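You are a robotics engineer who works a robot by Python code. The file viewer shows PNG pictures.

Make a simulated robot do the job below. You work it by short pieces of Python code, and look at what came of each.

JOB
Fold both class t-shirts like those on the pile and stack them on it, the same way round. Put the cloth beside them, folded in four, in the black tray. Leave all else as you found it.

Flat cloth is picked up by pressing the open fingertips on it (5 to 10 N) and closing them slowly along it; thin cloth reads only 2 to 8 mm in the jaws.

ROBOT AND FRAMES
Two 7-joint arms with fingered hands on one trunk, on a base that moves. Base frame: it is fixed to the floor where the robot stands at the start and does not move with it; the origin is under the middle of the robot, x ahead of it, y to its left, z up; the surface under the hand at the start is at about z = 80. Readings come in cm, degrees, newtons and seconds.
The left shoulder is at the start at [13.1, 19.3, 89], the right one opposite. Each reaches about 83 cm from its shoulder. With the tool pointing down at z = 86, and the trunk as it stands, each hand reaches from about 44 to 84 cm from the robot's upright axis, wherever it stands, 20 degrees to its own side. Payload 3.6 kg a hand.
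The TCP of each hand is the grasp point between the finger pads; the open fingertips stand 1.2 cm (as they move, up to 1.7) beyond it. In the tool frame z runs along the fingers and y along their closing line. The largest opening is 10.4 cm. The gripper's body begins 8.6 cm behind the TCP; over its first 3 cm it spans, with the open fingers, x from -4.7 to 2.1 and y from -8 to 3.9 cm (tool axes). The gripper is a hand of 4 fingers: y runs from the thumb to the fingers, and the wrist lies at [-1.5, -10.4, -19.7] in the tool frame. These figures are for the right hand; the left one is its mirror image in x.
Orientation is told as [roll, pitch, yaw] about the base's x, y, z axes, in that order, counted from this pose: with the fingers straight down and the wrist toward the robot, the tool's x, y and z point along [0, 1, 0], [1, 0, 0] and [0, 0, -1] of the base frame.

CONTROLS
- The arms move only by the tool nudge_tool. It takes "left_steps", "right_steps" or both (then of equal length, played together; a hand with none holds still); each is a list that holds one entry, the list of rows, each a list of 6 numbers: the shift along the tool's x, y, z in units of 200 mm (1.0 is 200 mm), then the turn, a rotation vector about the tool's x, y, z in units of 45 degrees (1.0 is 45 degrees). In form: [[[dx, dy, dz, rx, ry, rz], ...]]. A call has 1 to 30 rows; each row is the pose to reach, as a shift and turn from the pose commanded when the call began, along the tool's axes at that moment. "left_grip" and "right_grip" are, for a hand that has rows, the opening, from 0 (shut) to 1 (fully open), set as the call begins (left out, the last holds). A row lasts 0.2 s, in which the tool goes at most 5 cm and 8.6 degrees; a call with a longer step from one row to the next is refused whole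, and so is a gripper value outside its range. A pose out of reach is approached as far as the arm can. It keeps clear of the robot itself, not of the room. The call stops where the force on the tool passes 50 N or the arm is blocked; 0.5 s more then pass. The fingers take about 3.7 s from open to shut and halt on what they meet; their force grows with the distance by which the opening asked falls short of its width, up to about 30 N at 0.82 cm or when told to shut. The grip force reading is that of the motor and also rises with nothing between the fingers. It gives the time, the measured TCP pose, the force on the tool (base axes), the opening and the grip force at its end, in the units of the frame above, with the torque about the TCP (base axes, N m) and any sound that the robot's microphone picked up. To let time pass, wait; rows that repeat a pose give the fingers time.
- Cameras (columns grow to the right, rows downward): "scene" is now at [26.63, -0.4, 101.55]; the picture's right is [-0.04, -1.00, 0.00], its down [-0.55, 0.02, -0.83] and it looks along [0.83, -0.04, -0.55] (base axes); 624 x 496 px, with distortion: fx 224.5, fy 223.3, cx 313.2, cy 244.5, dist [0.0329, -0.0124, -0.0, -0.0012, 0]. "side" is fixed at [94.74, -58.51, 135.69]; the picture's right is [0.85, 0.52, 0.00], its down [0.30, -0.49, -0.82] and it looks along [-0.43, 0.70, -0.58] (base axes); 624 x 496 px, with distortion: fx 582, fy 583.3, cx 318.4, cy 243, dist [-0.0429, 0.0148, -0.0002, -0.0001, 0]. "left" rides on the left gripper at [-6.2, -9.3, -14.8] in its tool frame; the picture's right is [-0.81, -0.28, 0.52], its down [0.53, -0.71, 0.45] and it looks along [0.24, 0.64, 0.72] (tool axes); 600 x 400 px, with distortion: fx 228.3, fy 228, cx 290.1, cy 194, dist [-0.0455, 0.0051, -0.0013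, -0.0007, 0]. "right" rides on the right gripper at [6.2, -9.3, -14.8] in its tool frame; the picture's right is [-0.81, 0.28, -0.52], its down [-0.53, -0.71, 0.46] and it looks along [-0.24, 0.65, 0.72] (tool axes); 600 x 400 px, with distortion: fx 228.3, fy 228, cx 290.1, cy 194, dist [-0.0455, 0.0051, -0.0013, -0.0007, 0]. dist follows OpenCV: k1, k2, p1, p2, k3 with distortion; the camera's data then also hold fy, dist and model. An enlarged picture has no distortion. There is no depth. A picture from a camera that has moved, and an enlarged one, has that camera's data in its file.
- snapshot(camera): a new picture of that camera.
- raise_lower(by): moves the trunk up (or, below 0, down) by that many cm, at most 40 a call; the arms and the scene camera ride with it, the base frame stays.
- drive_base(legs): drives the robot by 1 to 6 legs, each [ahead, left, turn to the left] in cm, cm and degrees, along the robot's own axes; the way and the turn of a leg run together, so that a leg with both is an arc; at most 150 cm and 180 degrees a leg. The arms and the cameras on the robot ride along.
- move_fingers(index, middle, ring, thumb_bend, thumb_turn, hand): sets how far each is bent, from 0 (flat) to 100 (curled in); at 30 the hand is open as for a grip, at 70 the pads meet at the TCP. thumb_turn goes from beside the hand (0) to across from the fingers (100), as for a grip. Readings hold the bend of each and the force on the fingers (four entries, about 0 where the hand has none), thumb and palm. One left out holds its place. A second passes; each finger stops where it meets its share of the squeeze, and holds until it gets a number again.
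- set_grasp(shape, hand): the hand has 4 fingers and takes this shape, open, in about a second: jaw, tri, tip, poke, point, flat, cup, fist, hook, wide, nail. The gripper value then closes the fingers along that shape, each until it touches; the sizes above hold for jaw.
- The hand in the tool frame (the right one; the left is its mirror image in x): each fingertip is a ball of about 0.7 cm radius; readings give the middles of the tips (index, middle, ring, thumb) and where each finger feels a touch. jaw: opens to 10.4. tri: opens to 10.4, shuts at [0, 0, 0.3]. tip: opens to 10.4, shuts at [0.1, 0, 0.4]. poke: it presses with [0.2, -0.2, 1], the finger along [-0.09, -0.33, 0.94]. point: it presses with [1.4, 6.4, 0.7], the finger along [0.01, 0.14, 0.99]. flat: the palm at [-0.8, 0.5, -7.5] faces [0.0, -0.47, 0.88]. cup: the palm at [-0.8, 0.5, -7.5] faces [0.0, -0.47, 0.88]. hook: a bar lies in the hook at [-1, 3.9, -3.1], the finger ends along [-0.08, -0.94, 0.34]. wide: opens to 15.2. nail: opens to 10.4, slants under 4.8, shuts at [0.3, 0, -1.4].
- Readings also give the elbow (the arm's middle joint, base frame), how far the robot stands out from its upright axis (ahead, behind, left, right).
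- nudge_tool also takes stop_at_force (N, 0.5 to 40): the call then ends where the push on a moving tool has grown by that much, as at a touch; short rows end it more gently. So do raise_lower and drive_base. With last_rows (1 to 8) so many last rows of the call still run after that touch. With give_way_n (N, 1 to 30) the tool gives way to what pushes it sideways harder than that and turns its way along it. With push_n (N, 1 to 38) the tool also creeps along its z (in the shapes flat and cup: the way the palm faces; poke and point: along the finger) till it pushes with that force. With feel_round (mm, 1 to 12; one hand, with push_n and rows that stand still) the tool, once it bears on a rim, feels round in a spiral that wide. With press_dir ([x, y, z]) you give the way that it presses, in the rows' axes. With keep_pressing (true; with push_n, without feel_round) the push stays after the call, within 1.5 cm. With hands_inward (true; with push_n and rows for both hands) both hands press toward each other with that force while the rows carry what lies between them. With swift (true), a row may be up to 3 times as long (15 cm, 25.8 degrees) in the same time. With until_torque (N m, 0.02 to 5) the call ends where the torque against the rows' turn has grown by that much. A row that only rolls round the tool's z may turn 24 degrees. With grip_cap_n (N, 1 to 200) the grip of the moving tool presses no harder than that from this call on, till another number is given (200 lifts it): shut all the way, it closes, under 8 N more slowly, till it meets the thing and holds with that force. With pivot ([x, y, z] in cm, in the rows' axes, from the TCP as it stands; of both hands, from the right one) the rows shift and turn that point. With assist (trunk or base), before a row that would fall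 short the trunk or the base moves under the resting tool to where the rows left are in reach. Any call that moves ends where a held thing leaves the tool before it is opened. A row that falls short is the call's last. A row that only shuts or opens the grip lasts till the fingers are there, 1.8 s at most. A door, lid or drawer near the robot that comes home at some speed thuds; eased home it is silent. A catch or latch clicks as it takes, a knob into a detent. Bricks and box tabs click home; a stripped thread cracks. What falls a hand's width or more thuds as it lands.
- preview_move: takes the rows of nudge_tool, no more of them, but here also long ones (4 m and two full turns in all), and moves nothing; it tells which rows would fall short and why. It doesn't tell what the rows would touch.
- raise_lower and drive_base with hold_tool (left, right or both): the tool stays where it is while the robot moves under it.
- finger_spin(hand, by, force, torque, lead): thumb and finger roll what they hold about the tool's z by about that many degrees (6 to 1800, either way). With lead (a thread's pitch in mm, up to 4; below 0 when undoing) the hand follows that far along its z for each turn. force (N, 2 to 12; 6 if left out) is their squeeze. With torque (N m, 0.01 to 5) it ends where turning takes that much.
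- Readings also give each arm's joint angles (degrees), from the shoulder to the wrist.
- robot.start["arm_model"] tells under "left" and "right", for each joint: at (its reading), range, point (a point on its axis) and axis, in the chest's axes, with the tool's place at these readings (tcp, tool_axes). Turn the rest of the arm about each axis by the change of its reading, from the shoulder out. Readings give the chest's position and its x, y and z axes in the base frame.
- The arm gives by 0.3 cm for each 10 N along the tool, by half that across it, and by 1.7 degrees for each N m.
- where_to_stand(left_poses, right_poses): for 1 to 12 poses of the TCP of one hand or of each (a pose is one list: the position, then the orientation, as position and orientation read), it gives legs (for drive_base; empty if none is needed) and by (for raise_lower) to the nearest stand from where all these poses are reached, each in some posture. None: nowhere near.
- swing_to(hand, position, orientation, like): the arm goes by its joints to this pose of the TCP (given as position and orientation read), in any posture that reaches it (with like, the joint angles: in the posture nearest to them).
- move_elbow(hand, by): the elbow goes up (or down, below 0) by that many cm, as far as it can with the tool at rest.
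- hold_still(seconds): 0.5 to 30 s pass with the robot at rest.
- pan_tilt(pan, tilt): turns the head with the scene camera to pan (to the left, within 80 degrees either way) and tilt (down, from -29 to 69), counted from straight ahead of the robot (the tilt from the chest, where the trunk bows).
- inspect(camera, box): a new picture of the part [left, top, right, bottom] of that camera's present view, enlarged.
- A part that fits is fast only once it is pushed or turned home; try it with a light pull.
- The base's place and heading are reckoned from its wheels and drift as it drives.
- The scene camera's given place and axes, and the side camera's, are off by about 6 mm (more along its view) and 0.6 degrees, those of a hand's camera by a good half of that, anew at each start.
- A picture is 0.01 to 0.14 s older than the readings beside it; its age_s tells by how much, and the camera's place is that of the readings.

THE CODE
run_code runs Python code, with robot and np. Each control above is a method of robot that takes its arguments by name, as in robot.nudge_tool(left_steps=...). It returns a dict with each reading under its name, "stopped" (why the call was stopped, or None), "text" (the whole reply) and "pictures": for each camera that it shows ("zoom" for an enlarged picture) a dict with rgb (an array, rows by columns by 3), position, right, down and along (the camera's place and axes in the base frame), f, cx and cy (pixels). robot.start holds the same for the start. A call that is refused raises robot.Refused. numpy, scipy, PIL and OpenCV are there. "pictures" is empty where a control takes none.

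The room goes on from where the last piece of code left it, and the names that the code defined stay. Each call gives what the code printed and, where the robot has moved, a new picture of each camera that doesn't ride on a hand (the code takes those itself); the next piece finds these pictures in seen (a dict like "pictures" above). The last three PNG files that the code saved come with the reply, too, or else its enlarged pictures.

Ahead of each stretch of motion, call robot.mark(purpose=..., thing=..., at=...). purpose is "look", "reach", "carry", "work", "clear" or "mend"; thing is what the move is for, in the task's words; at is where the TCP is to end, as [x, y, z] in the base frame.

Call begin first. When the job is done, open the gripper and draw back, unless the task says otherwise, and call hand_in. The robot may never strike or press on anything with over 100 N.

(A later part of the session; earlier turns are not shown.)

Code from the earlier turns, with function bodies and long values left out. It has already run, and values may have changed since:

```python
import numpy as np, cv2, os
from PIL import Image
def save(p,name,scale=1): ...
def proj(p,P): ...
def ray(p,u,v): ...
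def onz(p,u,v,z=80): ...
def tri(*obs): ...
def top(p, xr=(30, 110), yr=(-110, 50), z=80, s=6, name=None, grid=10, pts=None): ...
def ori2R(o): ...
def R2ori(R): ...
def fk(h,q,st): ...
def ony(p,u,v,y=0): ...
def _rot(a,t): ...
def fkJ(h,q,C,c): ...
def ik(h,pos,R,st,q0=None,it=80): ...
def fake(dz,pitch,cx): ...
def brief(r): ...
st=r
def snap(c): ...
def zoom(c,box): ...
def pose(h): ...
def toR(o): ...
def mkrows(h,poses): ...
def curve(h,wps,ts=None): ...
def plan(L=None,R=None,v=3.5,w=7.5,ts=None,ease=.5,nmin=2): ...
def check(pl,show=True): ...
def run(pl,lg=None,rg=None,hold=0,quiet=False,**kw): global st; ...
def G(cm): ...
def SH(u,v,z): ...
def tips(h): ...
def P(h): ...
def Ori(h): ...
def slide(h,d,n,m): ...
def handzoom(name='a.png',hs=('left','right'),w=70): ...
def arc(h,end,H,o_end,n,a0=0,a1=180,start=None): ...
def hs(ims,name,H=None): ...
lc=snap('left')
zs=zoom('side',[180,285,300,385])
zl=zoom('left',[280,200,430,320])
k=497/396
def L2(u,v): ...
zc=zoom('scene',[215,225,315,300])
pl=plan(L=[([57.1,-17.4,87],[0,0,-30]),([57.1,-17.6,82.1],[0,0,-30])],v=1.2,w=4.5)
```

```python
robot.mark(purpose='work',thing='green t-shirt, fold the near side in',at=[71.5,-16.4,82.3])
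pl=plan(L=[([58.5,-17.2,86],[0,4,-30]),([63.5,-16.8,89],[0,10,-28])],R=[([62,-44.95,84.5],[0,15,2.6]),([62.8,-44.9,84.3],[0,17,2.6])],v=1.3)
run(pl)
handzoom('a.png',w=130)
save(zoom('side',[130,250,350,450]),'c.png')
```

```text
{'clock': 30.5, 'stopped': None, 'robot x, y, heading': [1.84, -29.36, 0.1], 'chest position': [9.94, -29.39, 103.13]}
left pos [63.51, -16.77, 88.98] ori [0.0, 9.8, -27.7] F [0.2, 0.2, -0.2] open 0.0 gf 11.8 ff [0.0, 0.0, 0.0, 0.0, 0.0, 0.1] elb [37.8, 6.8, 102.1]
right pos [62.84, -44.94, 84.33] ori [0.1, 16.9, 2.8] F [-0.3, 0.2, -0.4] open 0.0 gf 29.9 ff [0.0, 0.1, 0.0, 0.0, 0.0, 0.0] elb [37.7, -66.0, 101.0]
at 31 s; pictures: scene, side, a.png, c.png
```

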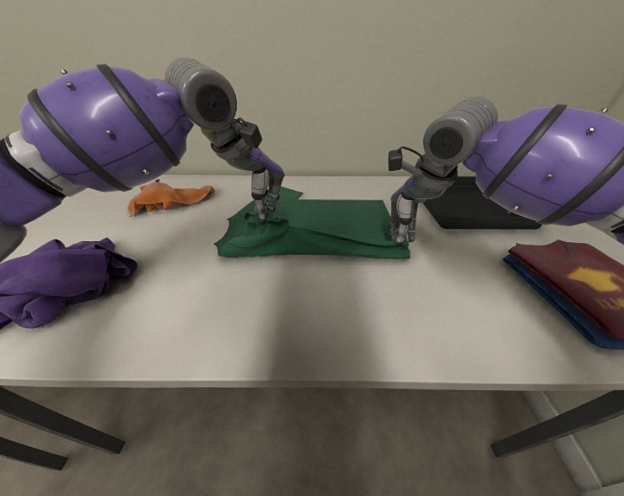

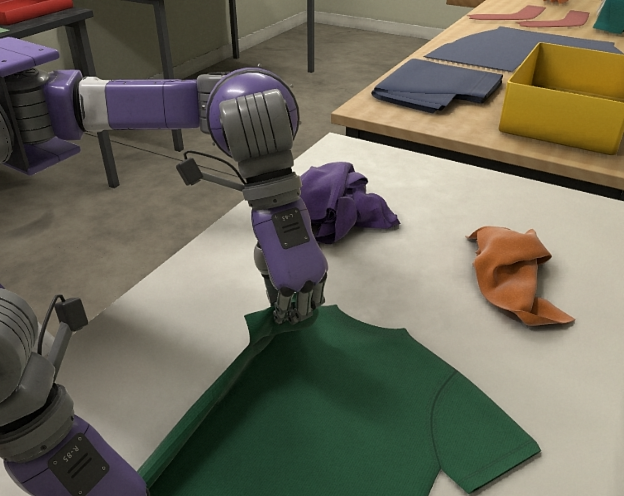

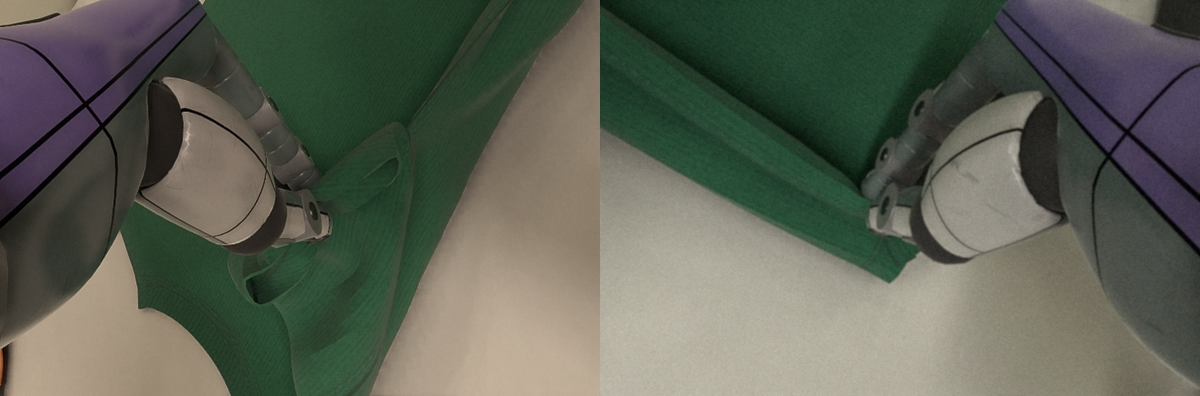

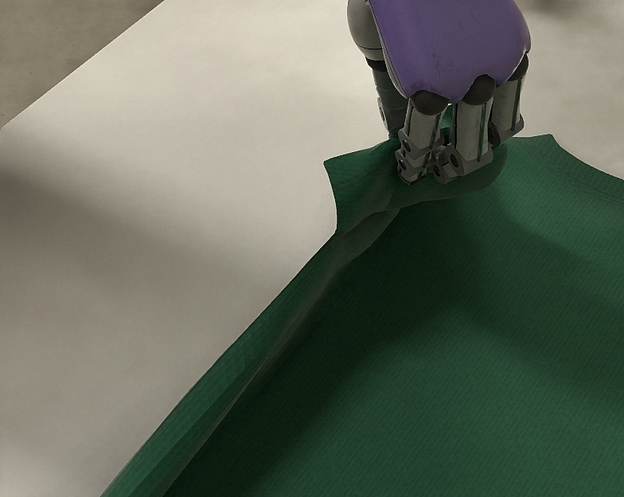

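```python
pl=plan(L=[([68.5,-16.5,86.3],[0,15,-26]),([71.0,-16.4,82.8],[0,20,-24])],R=[([64.4,-44.9,83.5],[0,23,2.6]),([65.3,-44.9,82.2],[0,28,2.6])],v=1.3)
run(pl)
sc=snap('scene'); sd=snap('side')
def lines(us=(-9.1,0,9.1)): return [SH(u,v,80) for u in us for v in range(0,46,5)]
hs([top(sc,xr=(50,100),yr=(-52,3),z=80.5,s=12,grid=5,pts=lines()),top(sd,xr=(50,100),yr=(-52,3),z=80.5,s=12,grid=5,pts=lines())],'b.png')
handzoom('a.png',w=130)
```

```text
{'clock': 34.6, 'stopped': None, 'robot x, y, heading': [1.84, -29.36, 0.1], 'chest position': [9.91, -29.4, 103.2]}
left pos [70.9, -16.46, 82.81] ori [0.0, 20.2, -24.2] F [-0.5, 0.1, 0.0] open 0.0 gf 12.3 ff [0.0, 0.0, 0.0, 0.1, 0.0, 0.0] elb [42.0, -3.4, 101.6]
right pos [65.29, -44.92, 82.23] ori [0.0, 28.0, 2.5] F [-0.3, 0.3, -0.4] open 0.0 gf 29.8 ff [0.1, 0.0, 0.0, 0.0, 0.0, 0.0] elb [40.5, -60.7, 100.9]
at 35 s; pictures: scene, side, b.png, a.png
```

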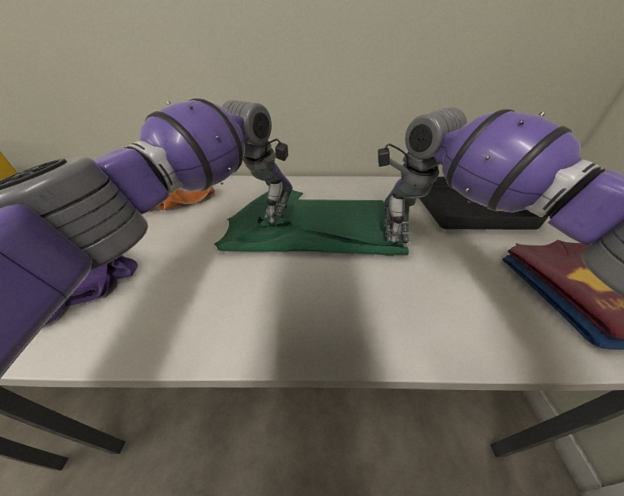

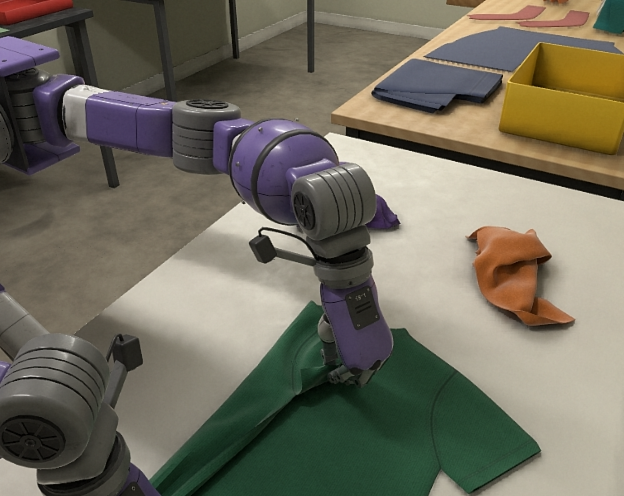

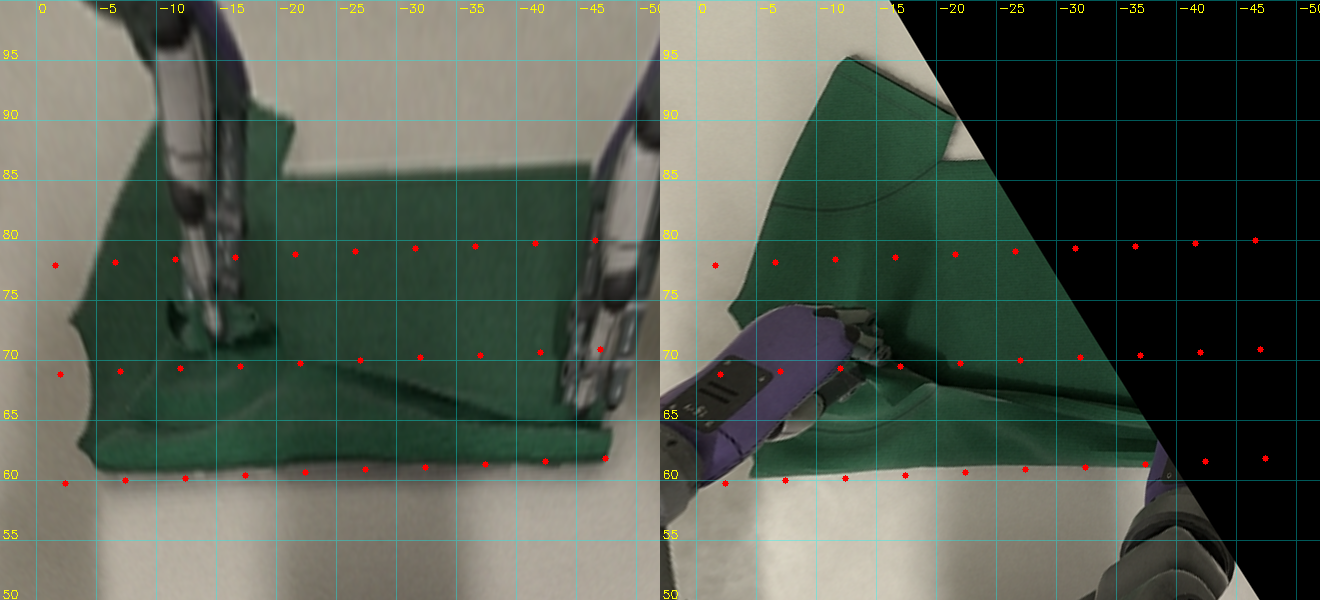

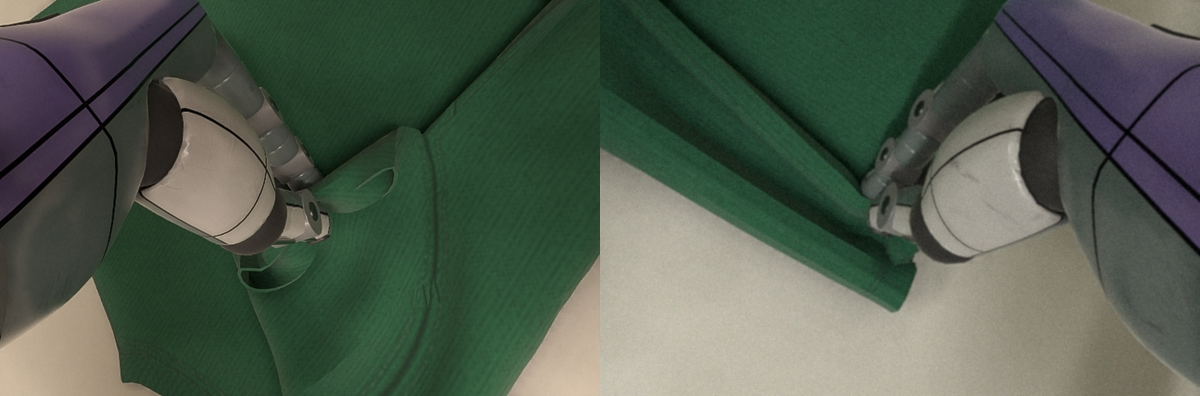

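```python
robot.mark(purpose='work',thing='green t-shirt, fold the near side in',at=[67,-45,82.3])
run(plan(R=[([67.0,-45.0,82.3],None)],v=.7),quiet=True)
robot.mark(purpose='clear',thing='green t-shirt',at=[76,-17,92])
run({h:[pose(h)]*2 for h in ('left','right')},lg=G(2.5),rg=G(2.2),quiet=True)
pl=plan(L=[([74.5,-17.9,83.2],[0,8,-24]),([77,-18.5,85.5],[0,-3,-20]),([77,-17,93],[0,-12,-10])],R=[([69.8,-44.9,82.9],[0,22,2.6]),([72,-44.9,85],[0,12,2.6]),([74,-44,93],[0,-5,2.6])],v=1.5,w=4)
check(pl); run(pl)
sc=snap('scene'); sd=snap('side')
hs([top(sc,xr=(50,100),yr=(-52,3),z=80.5,s=12,grid=5,pts=lines()),top(sd,xr=(50,100),yr=(-52,3),z=80.5,s=12,grid=5,pts=lines())],'b.png')
hs([snap('left'),snap('right')],'a.png')
save(zoom('scene',[205,170,425,275]),'c.png',1.6)
```

```text
left 15 rows; ik err 0.04 elbow min z 100.6 q [127.  29. -74.  70.  60. -63.  33.]
right 15 rows; ik err 0.04 elbow min z 101.3 q [ 130.   32.  -76.   74. -118.   73. -140.]
every row is in reach
left fingertips at the last pose, as now bent (base frame): [[79.0, -17.9, 93.0], [79.2, -16.2, 93.1], [79.5, -14.5, 93.4], [75.1, -16.6, 92.3]]
right fingertips at the last pose, as now bent (base frame): [[75.8, -43.3, 92.8], [75.9, -45.0, 92.8], [76.1, -46.7, 93.2], [72.2, -44.1, 92.5]]
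{'clock': 40.5, 'stopped': None, 'robot x, y, heading': [1.84, -29.36, 0.1], 'chest position': [9.93, -29.39, 103.14]}
left pos [77.09, -16.91, 92.96] ori [-0.3, -12.3, -9.9] F [0.4, 0.0, -0.4] open 2.62 gf 0.0 ff [0.1, 0.1, 0.0, 0.0, 0.0, 0.0] elb [39.9, 2.9, 102.8]
right pos [74.06, -44.0, 93.04] ori [0.0, -5.0, 2.5] F [-0.2, -0.1, -0.2] open 2.31 gf 0.0 ff [0.0, 0.0, 0.0, 0.0, 0.0, 0.1] elb [39.6, -62.6, 104.2]
at 41 s; pictures: scene, side, b.png, a.png, c.png
```

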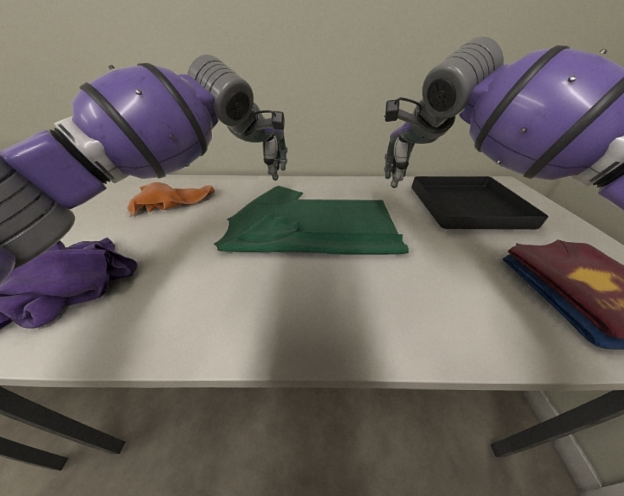

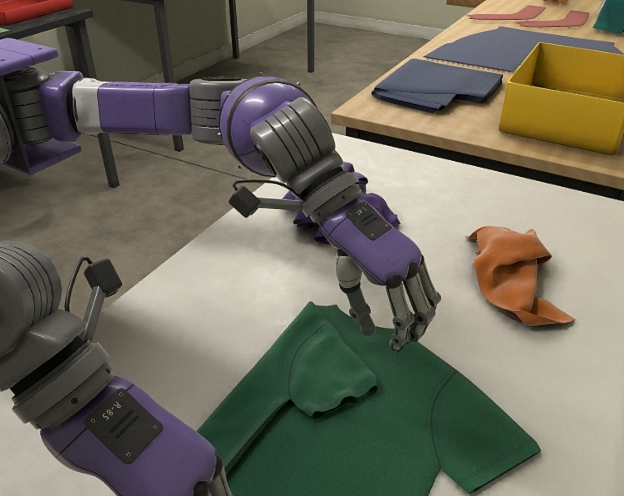

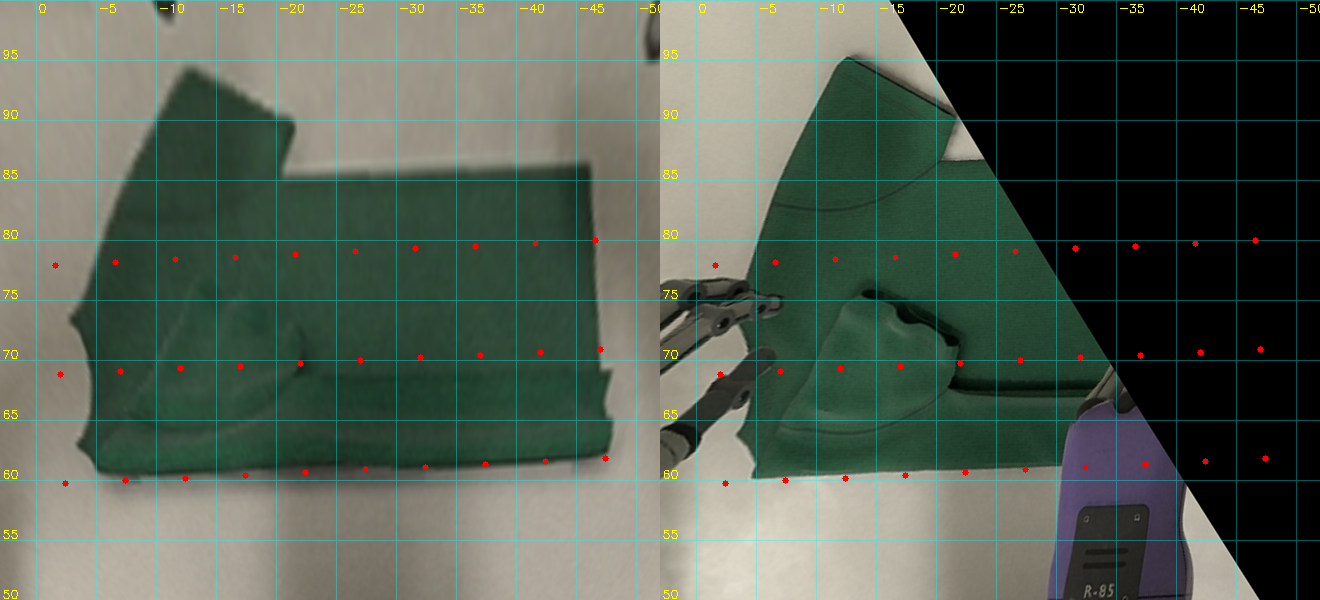

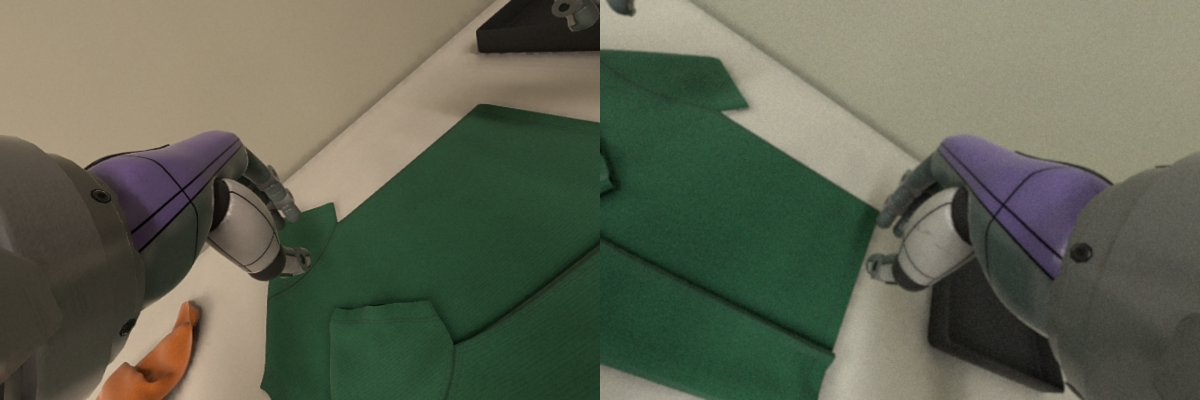

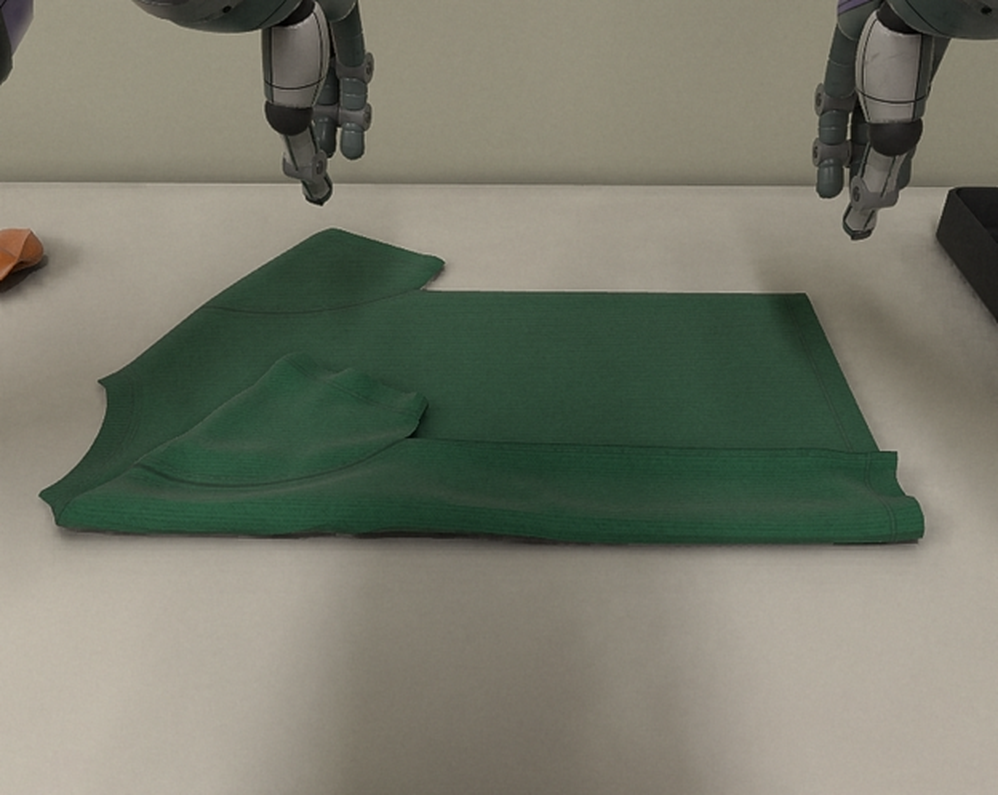

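```python
robot.mark(purpose='reach',thing='green t-shirt, far sleeve and hem corner',at=[91,-15,84])
st=robot.drive_base(legs=[[17,0,0]]); brief(st)
sc=snap('scene'); lc=snap('left'); rc=snap('right')
hs([top(p,xr=(55,102),yr=(-52,0),z=80.3,s=11,grid=5) for p in (sc,lc,rc)],'b.png')
```

```text
{'clock': 42.5, 'stopped': None, 'robot x, y, heading': [19.0, -29.07, 0.1], 'chest position': [27.24, -29.35, 103.14]}
left pos [94.43, -17.06, 93.0] ori [-0.3, -12.3, -10.1] F [0.2, 0.2, -0.4] open 2.62 gf 0.0 ff [0.0, 0.0, 0.0, 0.1, 0.0, 0.1] elb [57.4, 2.8, 102.8]
right pos [91.33, -44.12, 93.03] ori [0.0, -4.9, 2.4] F [-0.3, -0.3, -0.1] open 2.31 gf 0.1 ff [0.0, 0.0, 0.0, 0.0, 0.0, 0.1] elb [56.8, -62.7, 104.2]
at 42 s; pictures: scene, side, b.png
```

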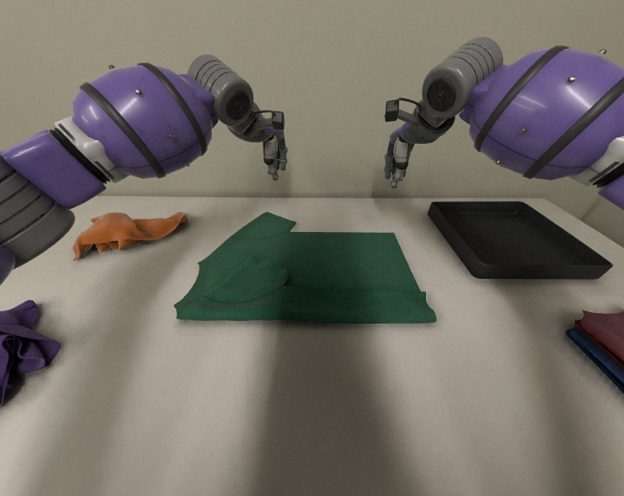

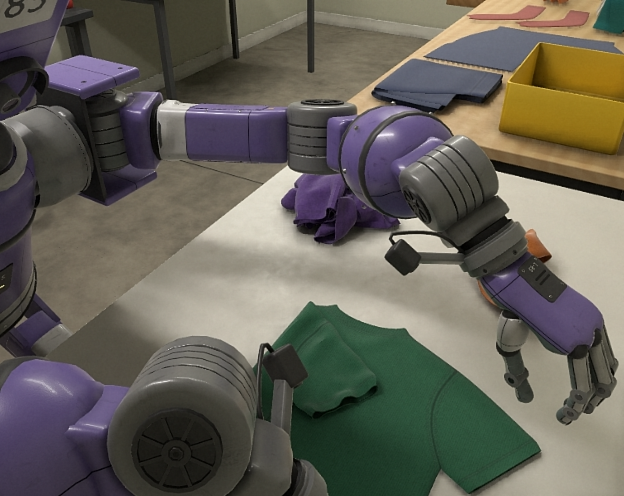

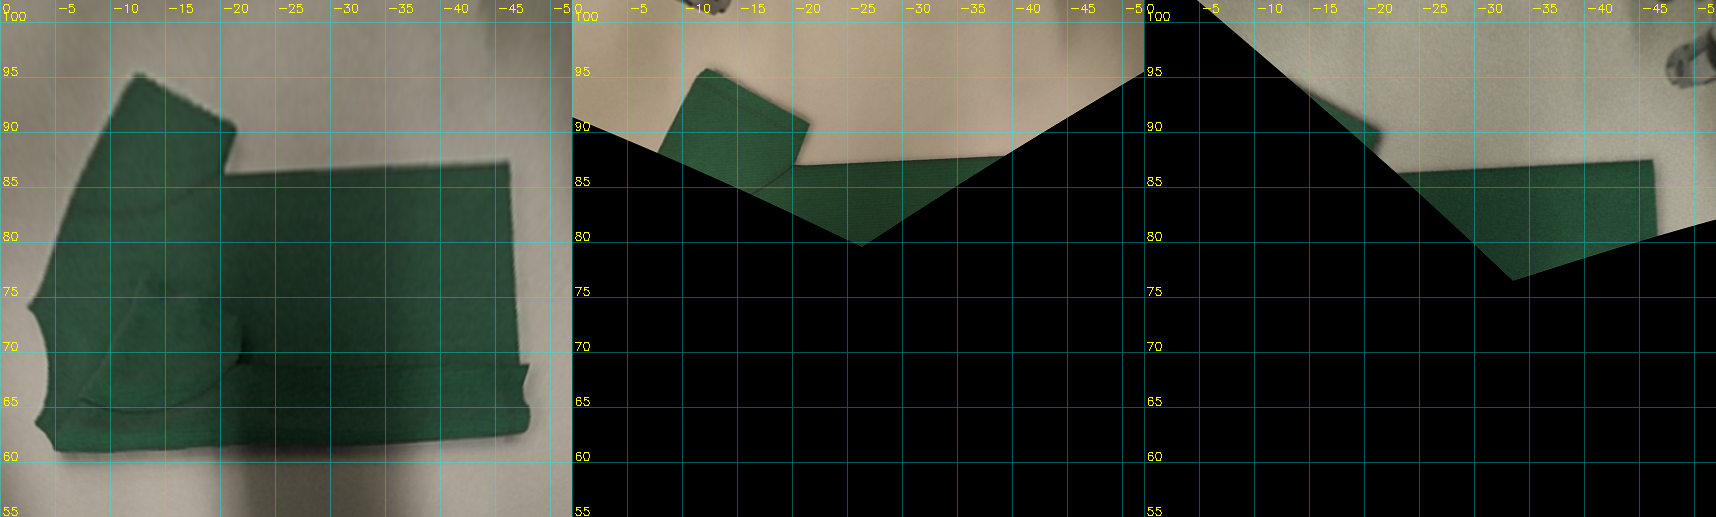

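```python
gl=np.array([91.5,-14.7,81.8]); gr=np.array([85.5,-43.3,81.8])
robot.mark(purpose='reach',thing='green t-shirt, far sleeve and hem corner',at=gl.tolist())
pl=plan(L=[(gl+[0,0,3],[0,-1,-28]),(gl,[0,-1,-28])],R=[(gr+[0,0,3],[0,0,2.6]),(gr,[0,0,2.6])],v=1.6,w=4,ease=.8)
check(pl)
run(pl,lg=G(3.5),rg=G(2.6),quiet=True)
def pinch(d,push=7,cap=12,m=9):
    run({h:[pose(h)]*4 for h in d},push_n=push,quiet=True)
    for h in d: print(h,'down',P(h),st[h+'_ft_force'],tips(h).round(1).tolist())
    run({h:slide(h,x,max(2,int(round(abs(x)/.28))),m) for h,x in d.items()},lg=0 if 'left' in d else None,rg=0 if 'right' in d else None,push_n=push,grip_cap_n=cap)
    for h in d: print(h,st[h+'_fingertips'])
pinch({'left':-1.5,'right':-1.2})
handzoom('a.png',w=70)
save(zoom('side',[440,370,600,496]),'c.png')
```

```text
left 12 rows; ik err 0.05 elbow min z 98.5 q [118.  32. -74.  64.  76. -59.   3.]
right 12 rows; ik err 0.03 elbow min z 99.3 q [ 120.   39.  -81.   91. -124.   71. -128.]
every row is in reach
left fingertips at the last pose, as now bent (base frame): [[92.9, -16.1, 81.4], [93.8, -14.7, 81.5], [94.6, -13.2, 81.8], [89.7, -13.7, 81.4]]
right fingertips at the last pose, as now bent (base frame): [[87.3, -42.6, 81.4], [87.4, -44.3, 81.4], [87.5, -46.0, 81.8], [83.6, -43.4, 81.5]]
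left down [ 91.54 -14.72  81.33] [0.0, 0.6, 6.4] [[93.4, -16.4, 81.0], [94.3, -14.9, 80.9], [95.2, -13.4, 81.4], [89.3, -13.4, 81.0]]
right down [ 85.55 -43.31  81.33] [-0.8, -0.3, 7.5] [[87.5, -42.6, 81.0], [87.6, -44.3, 80.9], [87.7, -46.0, 81.4], [83.5, -43.4, 81.0]]
{'clock': 48.4, 'stopped': None, 'robot x, y, heading': [19.04, -29.07, 0.1], 'chest position': [27.22, -29.33, 103.06]}
left pos [90.24, -13.99, 81.37] ori [0.0, -0.9, -27.8] F [0.0, 0.2, 5.7] open 0.0 gf 12.6 ff [0.0, 0.0, 0.0, 0.0, 0.0, 0.0] elb [55.8, 5.4, 98.0]
right pos [84.37, -43.28, 81.43] ori [-0.1, -0.3, 2.7] F [0.7, 0.9, 7.1] open 0.0 gf 12.1 ff [0.1, 0.1, 0.0, 0.1, 0.0, 0.0] elb [54.5, -66.5, 98.9]
left [[-0.8, 0.23, 0.37], [1.17, 0.23, 0.27], [2.81, 0.07, -0.01], [-0.04, -0.97, 0.27]]
right [[0.61, 0.45, 0.51], [-1.1, 0.31, 0.53], [-2.86, 0.02, -0.07], [-0.11, -0.89, 0.33]]
at 48 s; pictures: scene, side, a.png, c.png
```

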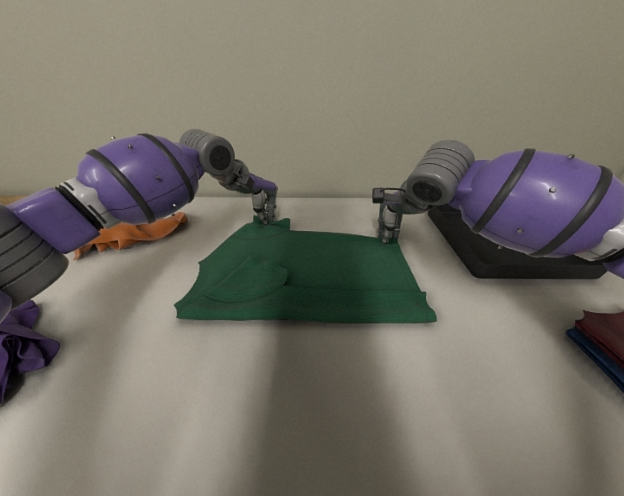

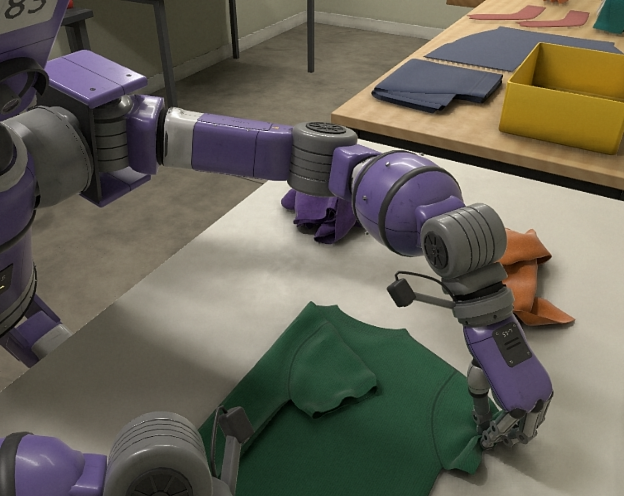

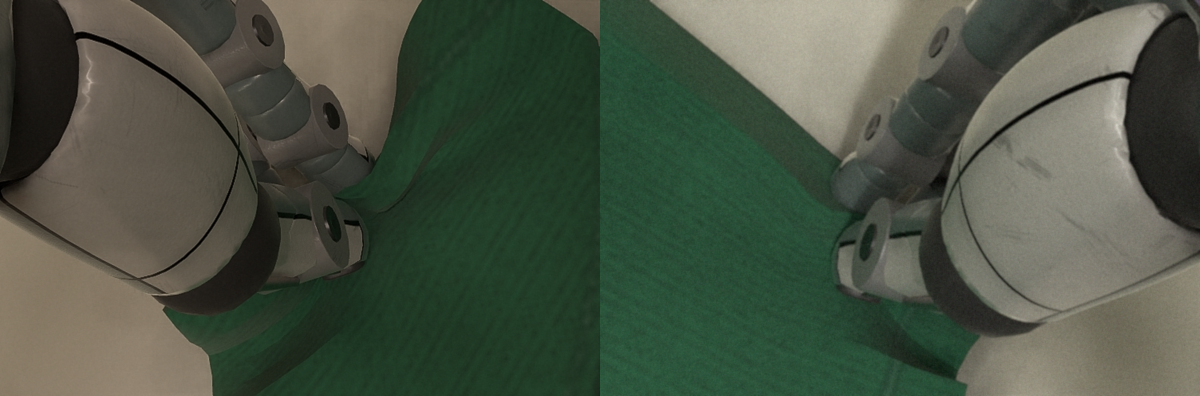

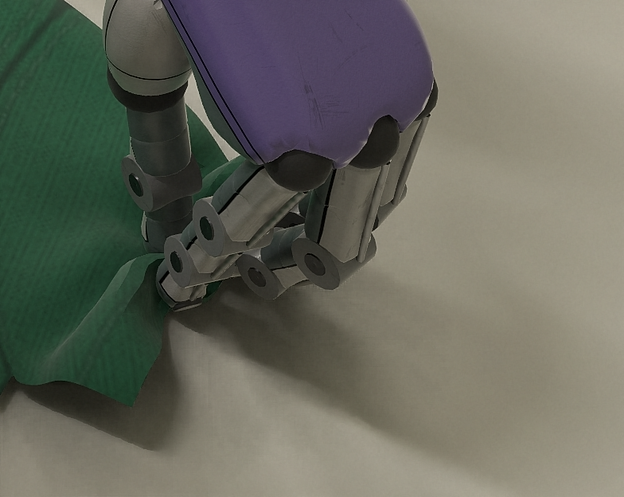

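```python
eL=np.array([68.6,-15.0,83.3]); eR=np.array([76.3,-43.5,82.5])
full={'left':arc('left',eL,7.6,[0,-27,8],20),'right':arc('right',eR,2.8,[0,-27,2.6],20)}
check(full)
robot.mark(purpose='work',thing='green t-shirt, fold the far side in',at=eL.tolist())
run({h:ps[:10] for h,ps in full.items()})
handzoom(w=130)
```

```text
left 20 rows; ik err 1.05 elbow min z 98.1 q [ 151.   41. -130.  144.   23.  -92.  123.]
right 20 rows; ik err 0.24 elbow min z 96.4 q [ 140.   52. -119.  131. -164.   69.  -78.]
left hand would fall short: row 17, 18, 19, 20, 21 (row 17: joint 4 at its end (1 is at the shoulder); short by 0.3 cm and 0.0 degrees; the last pose is in reach with the trunk moved by 5.0 cm; with assist the robot looks for a place from which the rows are in reach)
left fingertips at the last pose, as now bent (base frame): [[69.0, -15.7, 82.6], [68.7, -13.8, 82.6], [68.2, -12.2, 82.8], [67.8, -15.1, 82.1]]
right fingertips at the last pose, as now bent (base frame): [[76.9, -42.9, 81.8], [76.8, -44.6, 81.7], [76.4, -46.4, 82.1], [75.6, -43.7, 81.3]]
{'clock': 50.9, 'stopped': None, 'robot x, y, heading': [19.04, -29.07, 0.1], 'chest position': [27.28, -29.34, 103.14]}
left pos [79.36, -14.46, 89.47] ori [1.9, -14.2, -10.6] F [0.4, -0.1, 0.3] open 0.0 gf 11.7 ff [0.0, 0.0, 0.1, 0.1, 0.1, 0.0] elb [49.9, 13.1, 99.7]
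right pos [80.28, -43.48, 84.38] ori [0.0, -13.5, 2.6] F [-0.1, 0.1, -0.1] open 0.0 gf 11.8 ff [0.1, 0.0, 0.1, 0.1, 0.0, 0.1] elb [51.1, -70.6, 98.7]
at 51 s; pictures: scene, side, a.png
```

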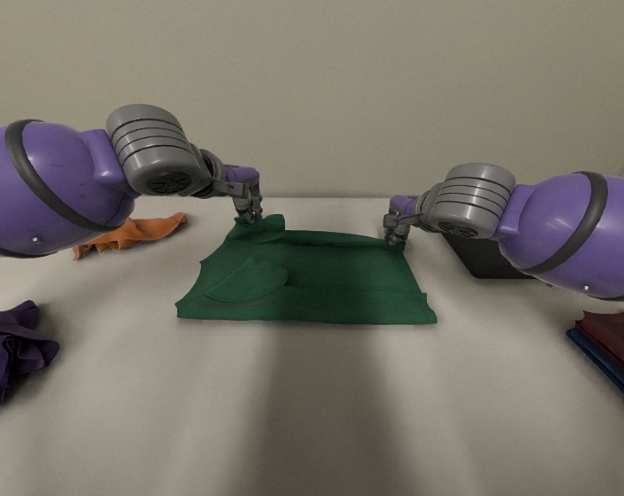

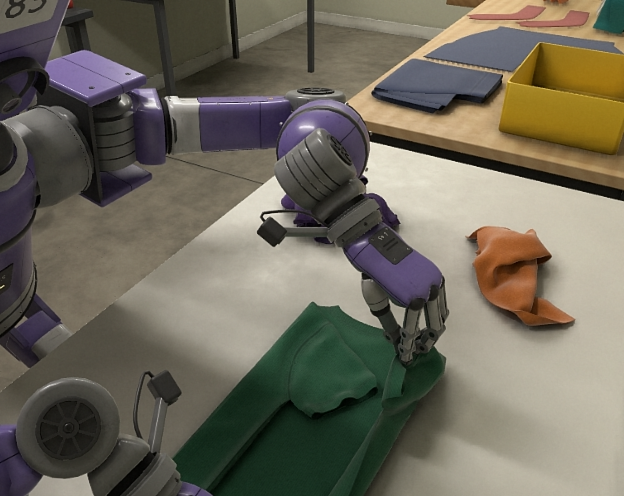

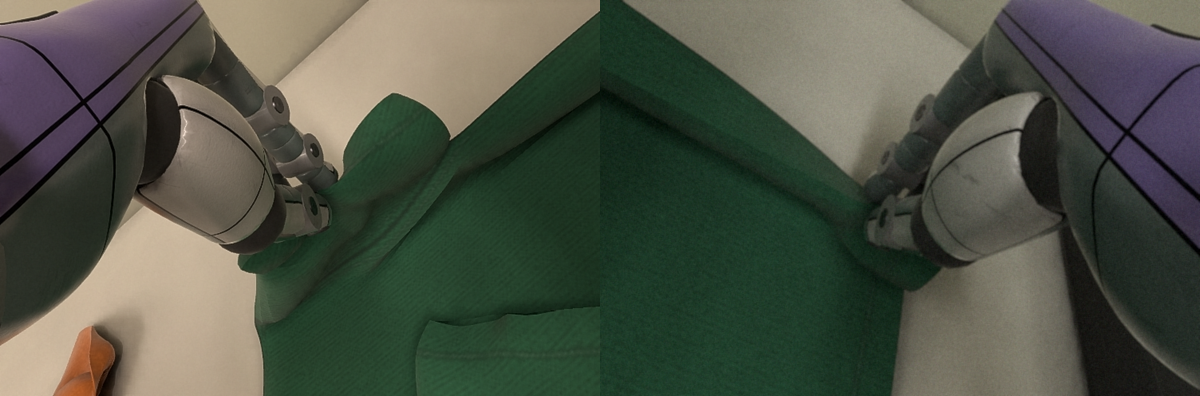

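```python
st=robot.drive_base(legs=[[-11,0,0]],hold_tool='both'); brief(st)
rest={h:ps[10:] for h,ps in full.items()}
check(rest); run(rest)
sc=snap('scene'); sd=snap('side')
hs([top(sc,xr=(50,90),yr=(-52,3),z=80.7,s=12,grid=5),top(sd,xr=(50,90),yr=(-52,3),z=80.7,s=12,grid=5)],'b.png')
handzoom('a.png',w=160)
```

```text
{'clock': 53.8, 'stopped': None, 'robot x, y, heading': [8.0, -29.57, 0.2], 'chest position': [16.05, -29.38, 103.09]}
left pos [79.19, -14.71, 89.55] ori [1.9, -14.0, -10.9] F [0.4, -0.2, -0.1] open 0.0 gf 11.7 ff [0.1, 0.0, 0.0, 0.1, 0.0, 0.0] elb [43.5, 7.6, 99.9]
right pos [80.03, -43.7, 84.37] ori [0.1, -13.3, 2.4] F [-0.5, -0.1, 0.3] open 0.0 gf 12.3 ff [0.0, 0.0, 0.1, 0.0, 0.1, 0.0] elb [44.1, -65.2, 98.7]
left 10 rows; ik err 0.0 elbow min z 94.6 q [107.  47. -79. 123.  14. -85.  83.]
right 10 rows; ik err 0.04 elbow min z 95.4 q [ 110.   45.  -80.  105. -161.   60. -108.]
every row is in reach
left fingertips at the last pose, as now bent (base frame): [[69.1, -15.8, 83.0], [68.9, -13.9, 83.0], [68.3, -12.2, 83.3], [67.9, -15.1, 82.5]]
right fingertips at the last pose, as now bent (base frame): [[77.0, -42.9, 82.2], [77.0, -44.6, 82.2], [76.5, -46.3, 82.5], [75.7, -43.6, 81.7]]
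{'clock': 56.4, 'stopped': None, 'robot x, y, heading': [8.04, -29.57, 0.2], 'chest position': [16.15, -29.38, 103.09]}
left pos [68.67, -14.99, 83.21] ori [0.1, -26.7, 8.1] F [0.5, -0.5, 0.0] open 0.0 gf 12.3 ff [0.0, 0.0, 0.1, 0.0, 0.1, 0.1] elb [39.9, 10.7, 94.2]
right pos [76.37, -43.49, 82.45] ori [0.1, -26.9, 2.5] F [-0.4, -0.1, 0.5] open 0.0 gf 12.1 ff [0.0, 0.1, 0.1, 0.0, 0.0, 0.0] elb [40.7, -68.9, 95.3]
at 57 s; pictures: scene, side, b.png, a.png
```

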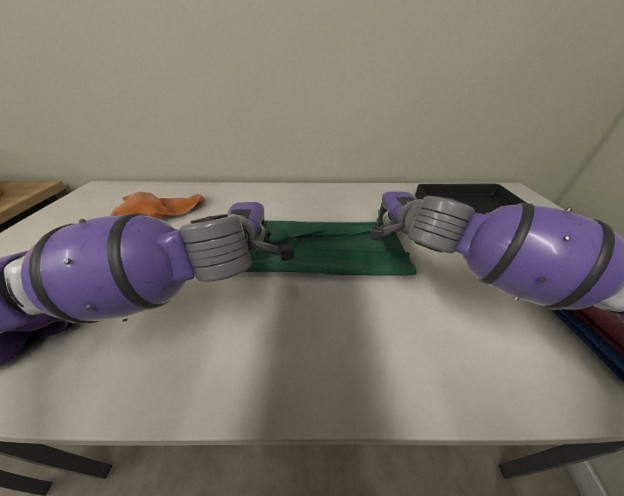

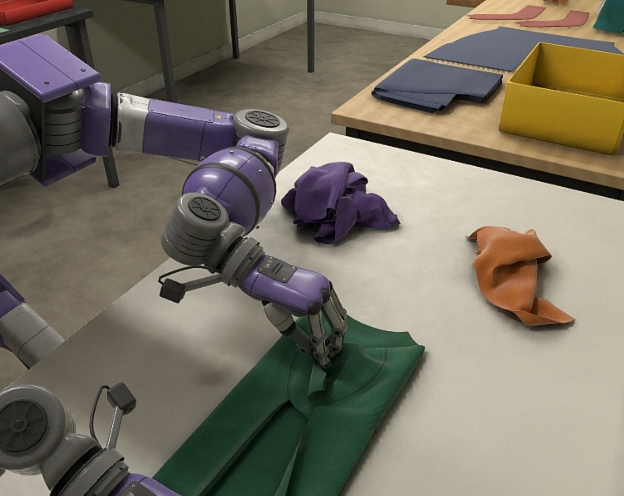

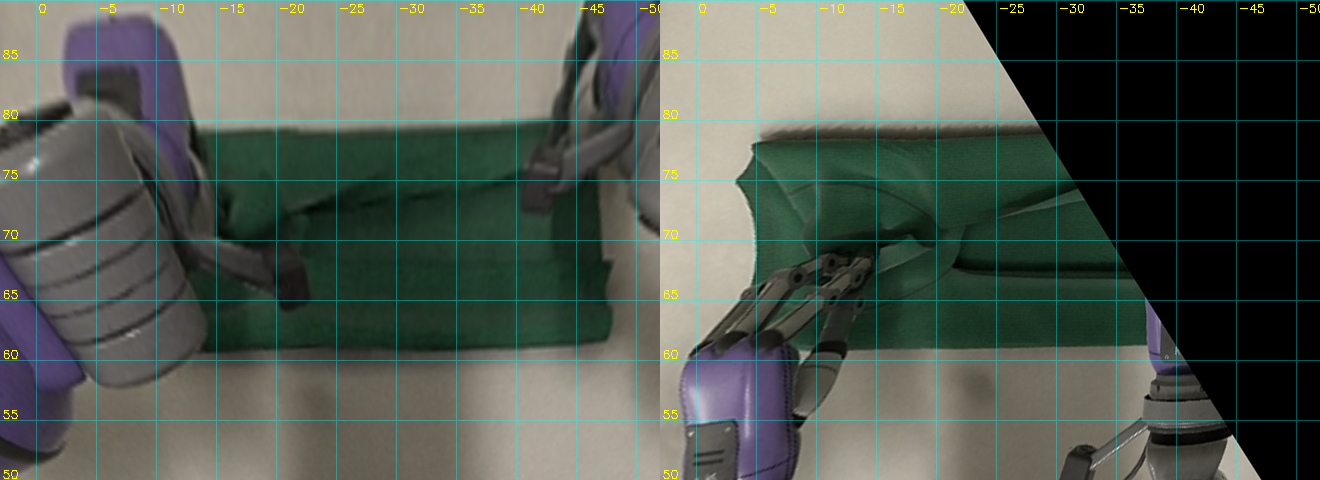

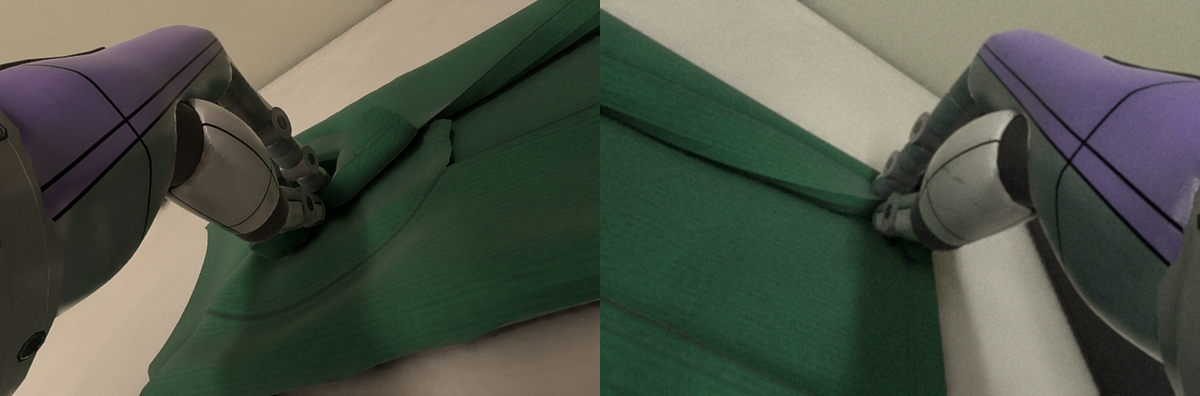

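```python
robot.mark(purpose='clear',thing='green t-shirt',at=[62,-19,92])
pl=plan(L=[([68.2,-15.2,83.4],[0,-20,10])],R=[([75.5,-43.5,82.5],[0,-20,2.6])],v=.4,w=2.5)
run(pl,lg=G(2.5),rg=G(2.4),quiet=True)
pl=plan(L=[([64.2,-17.3,83.5],[0,-8,14]),([61.5,-18.5,85.5],[0,-3,10]),([62,-19,93],[0,0,-10])],R=[([72.3,-43.6,82.7],[0,-8,2.6]),([69.8,-43.8,85],[0,-2,6]),([66,-45,93],[0,0,25])],v=1.5,w=4)
check(pl); run(pl)
sc=snap('scene'); sd=snap('side')
hs([top(sc,xr=(50,90),yr=(-52,3),z=80.7,s=12,grid=5),top(sd,xr=(50,90),yr=(-52,3),z=80.7,s=12,grid=5)],'b.png')
hs([snap('left'),snap('right')],'a.png')
save(zoom('scene',[195,190,425,290]),'c.png',1.6)
```

```text
left 15 rows; ik err 0.05 elbow min z 95.4 q [121.  42. -61. 117.  64. -96.  57.]
right 15 rows; ik err 0.04 elbow min z 96.8 q [ 128.   52.  -71.  106. -102.   76. -151.]
every row is in reach
left fingertips at the last pose, as now bent (base frame): [[63.8, -19.9, 92.6], [64.1, -18.3, 92.6], [64.3, -16.7, 93.0], [60.0, -18.7, 92.7]]
right fingertips at the last pose, as now bent (base frame): [[67.4, -43.6, 92.6], [68.1, -45.2, 92.6], [68.9, -46.6, 93.0], [64.1, -45.8, 92.7]]
{'clock': 61.5, 'stopped': None, 'robot x, y, heading': [8.04, -29.56, 0.2], 'chest position': [16.21, -29.38, 102.97]}
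left pos [61.98, -18.96, 92.94] ori [-0.1, 0.0, -9.6] F [0.1, 0.2, -0.2] open 2.42 gf 0.1 ff [0.1, 0.1, 0.0, 0.0, 0.0, 0.1] elb [42.7, 8.8, 100.3]
right pos [65.99, -44.98, 92.93] ori [-0.3, 0.1, 25.3] F [0.1, 0.1, -0.2] open 2.51 gf 0.0 ff [0.0, 0.0, 0.0, 0.0, 0.0, 0.1] elb [39.2, -71.4, 103.4]
at 61 s; pictures: scene, side, b.png, a.png, c.png
```

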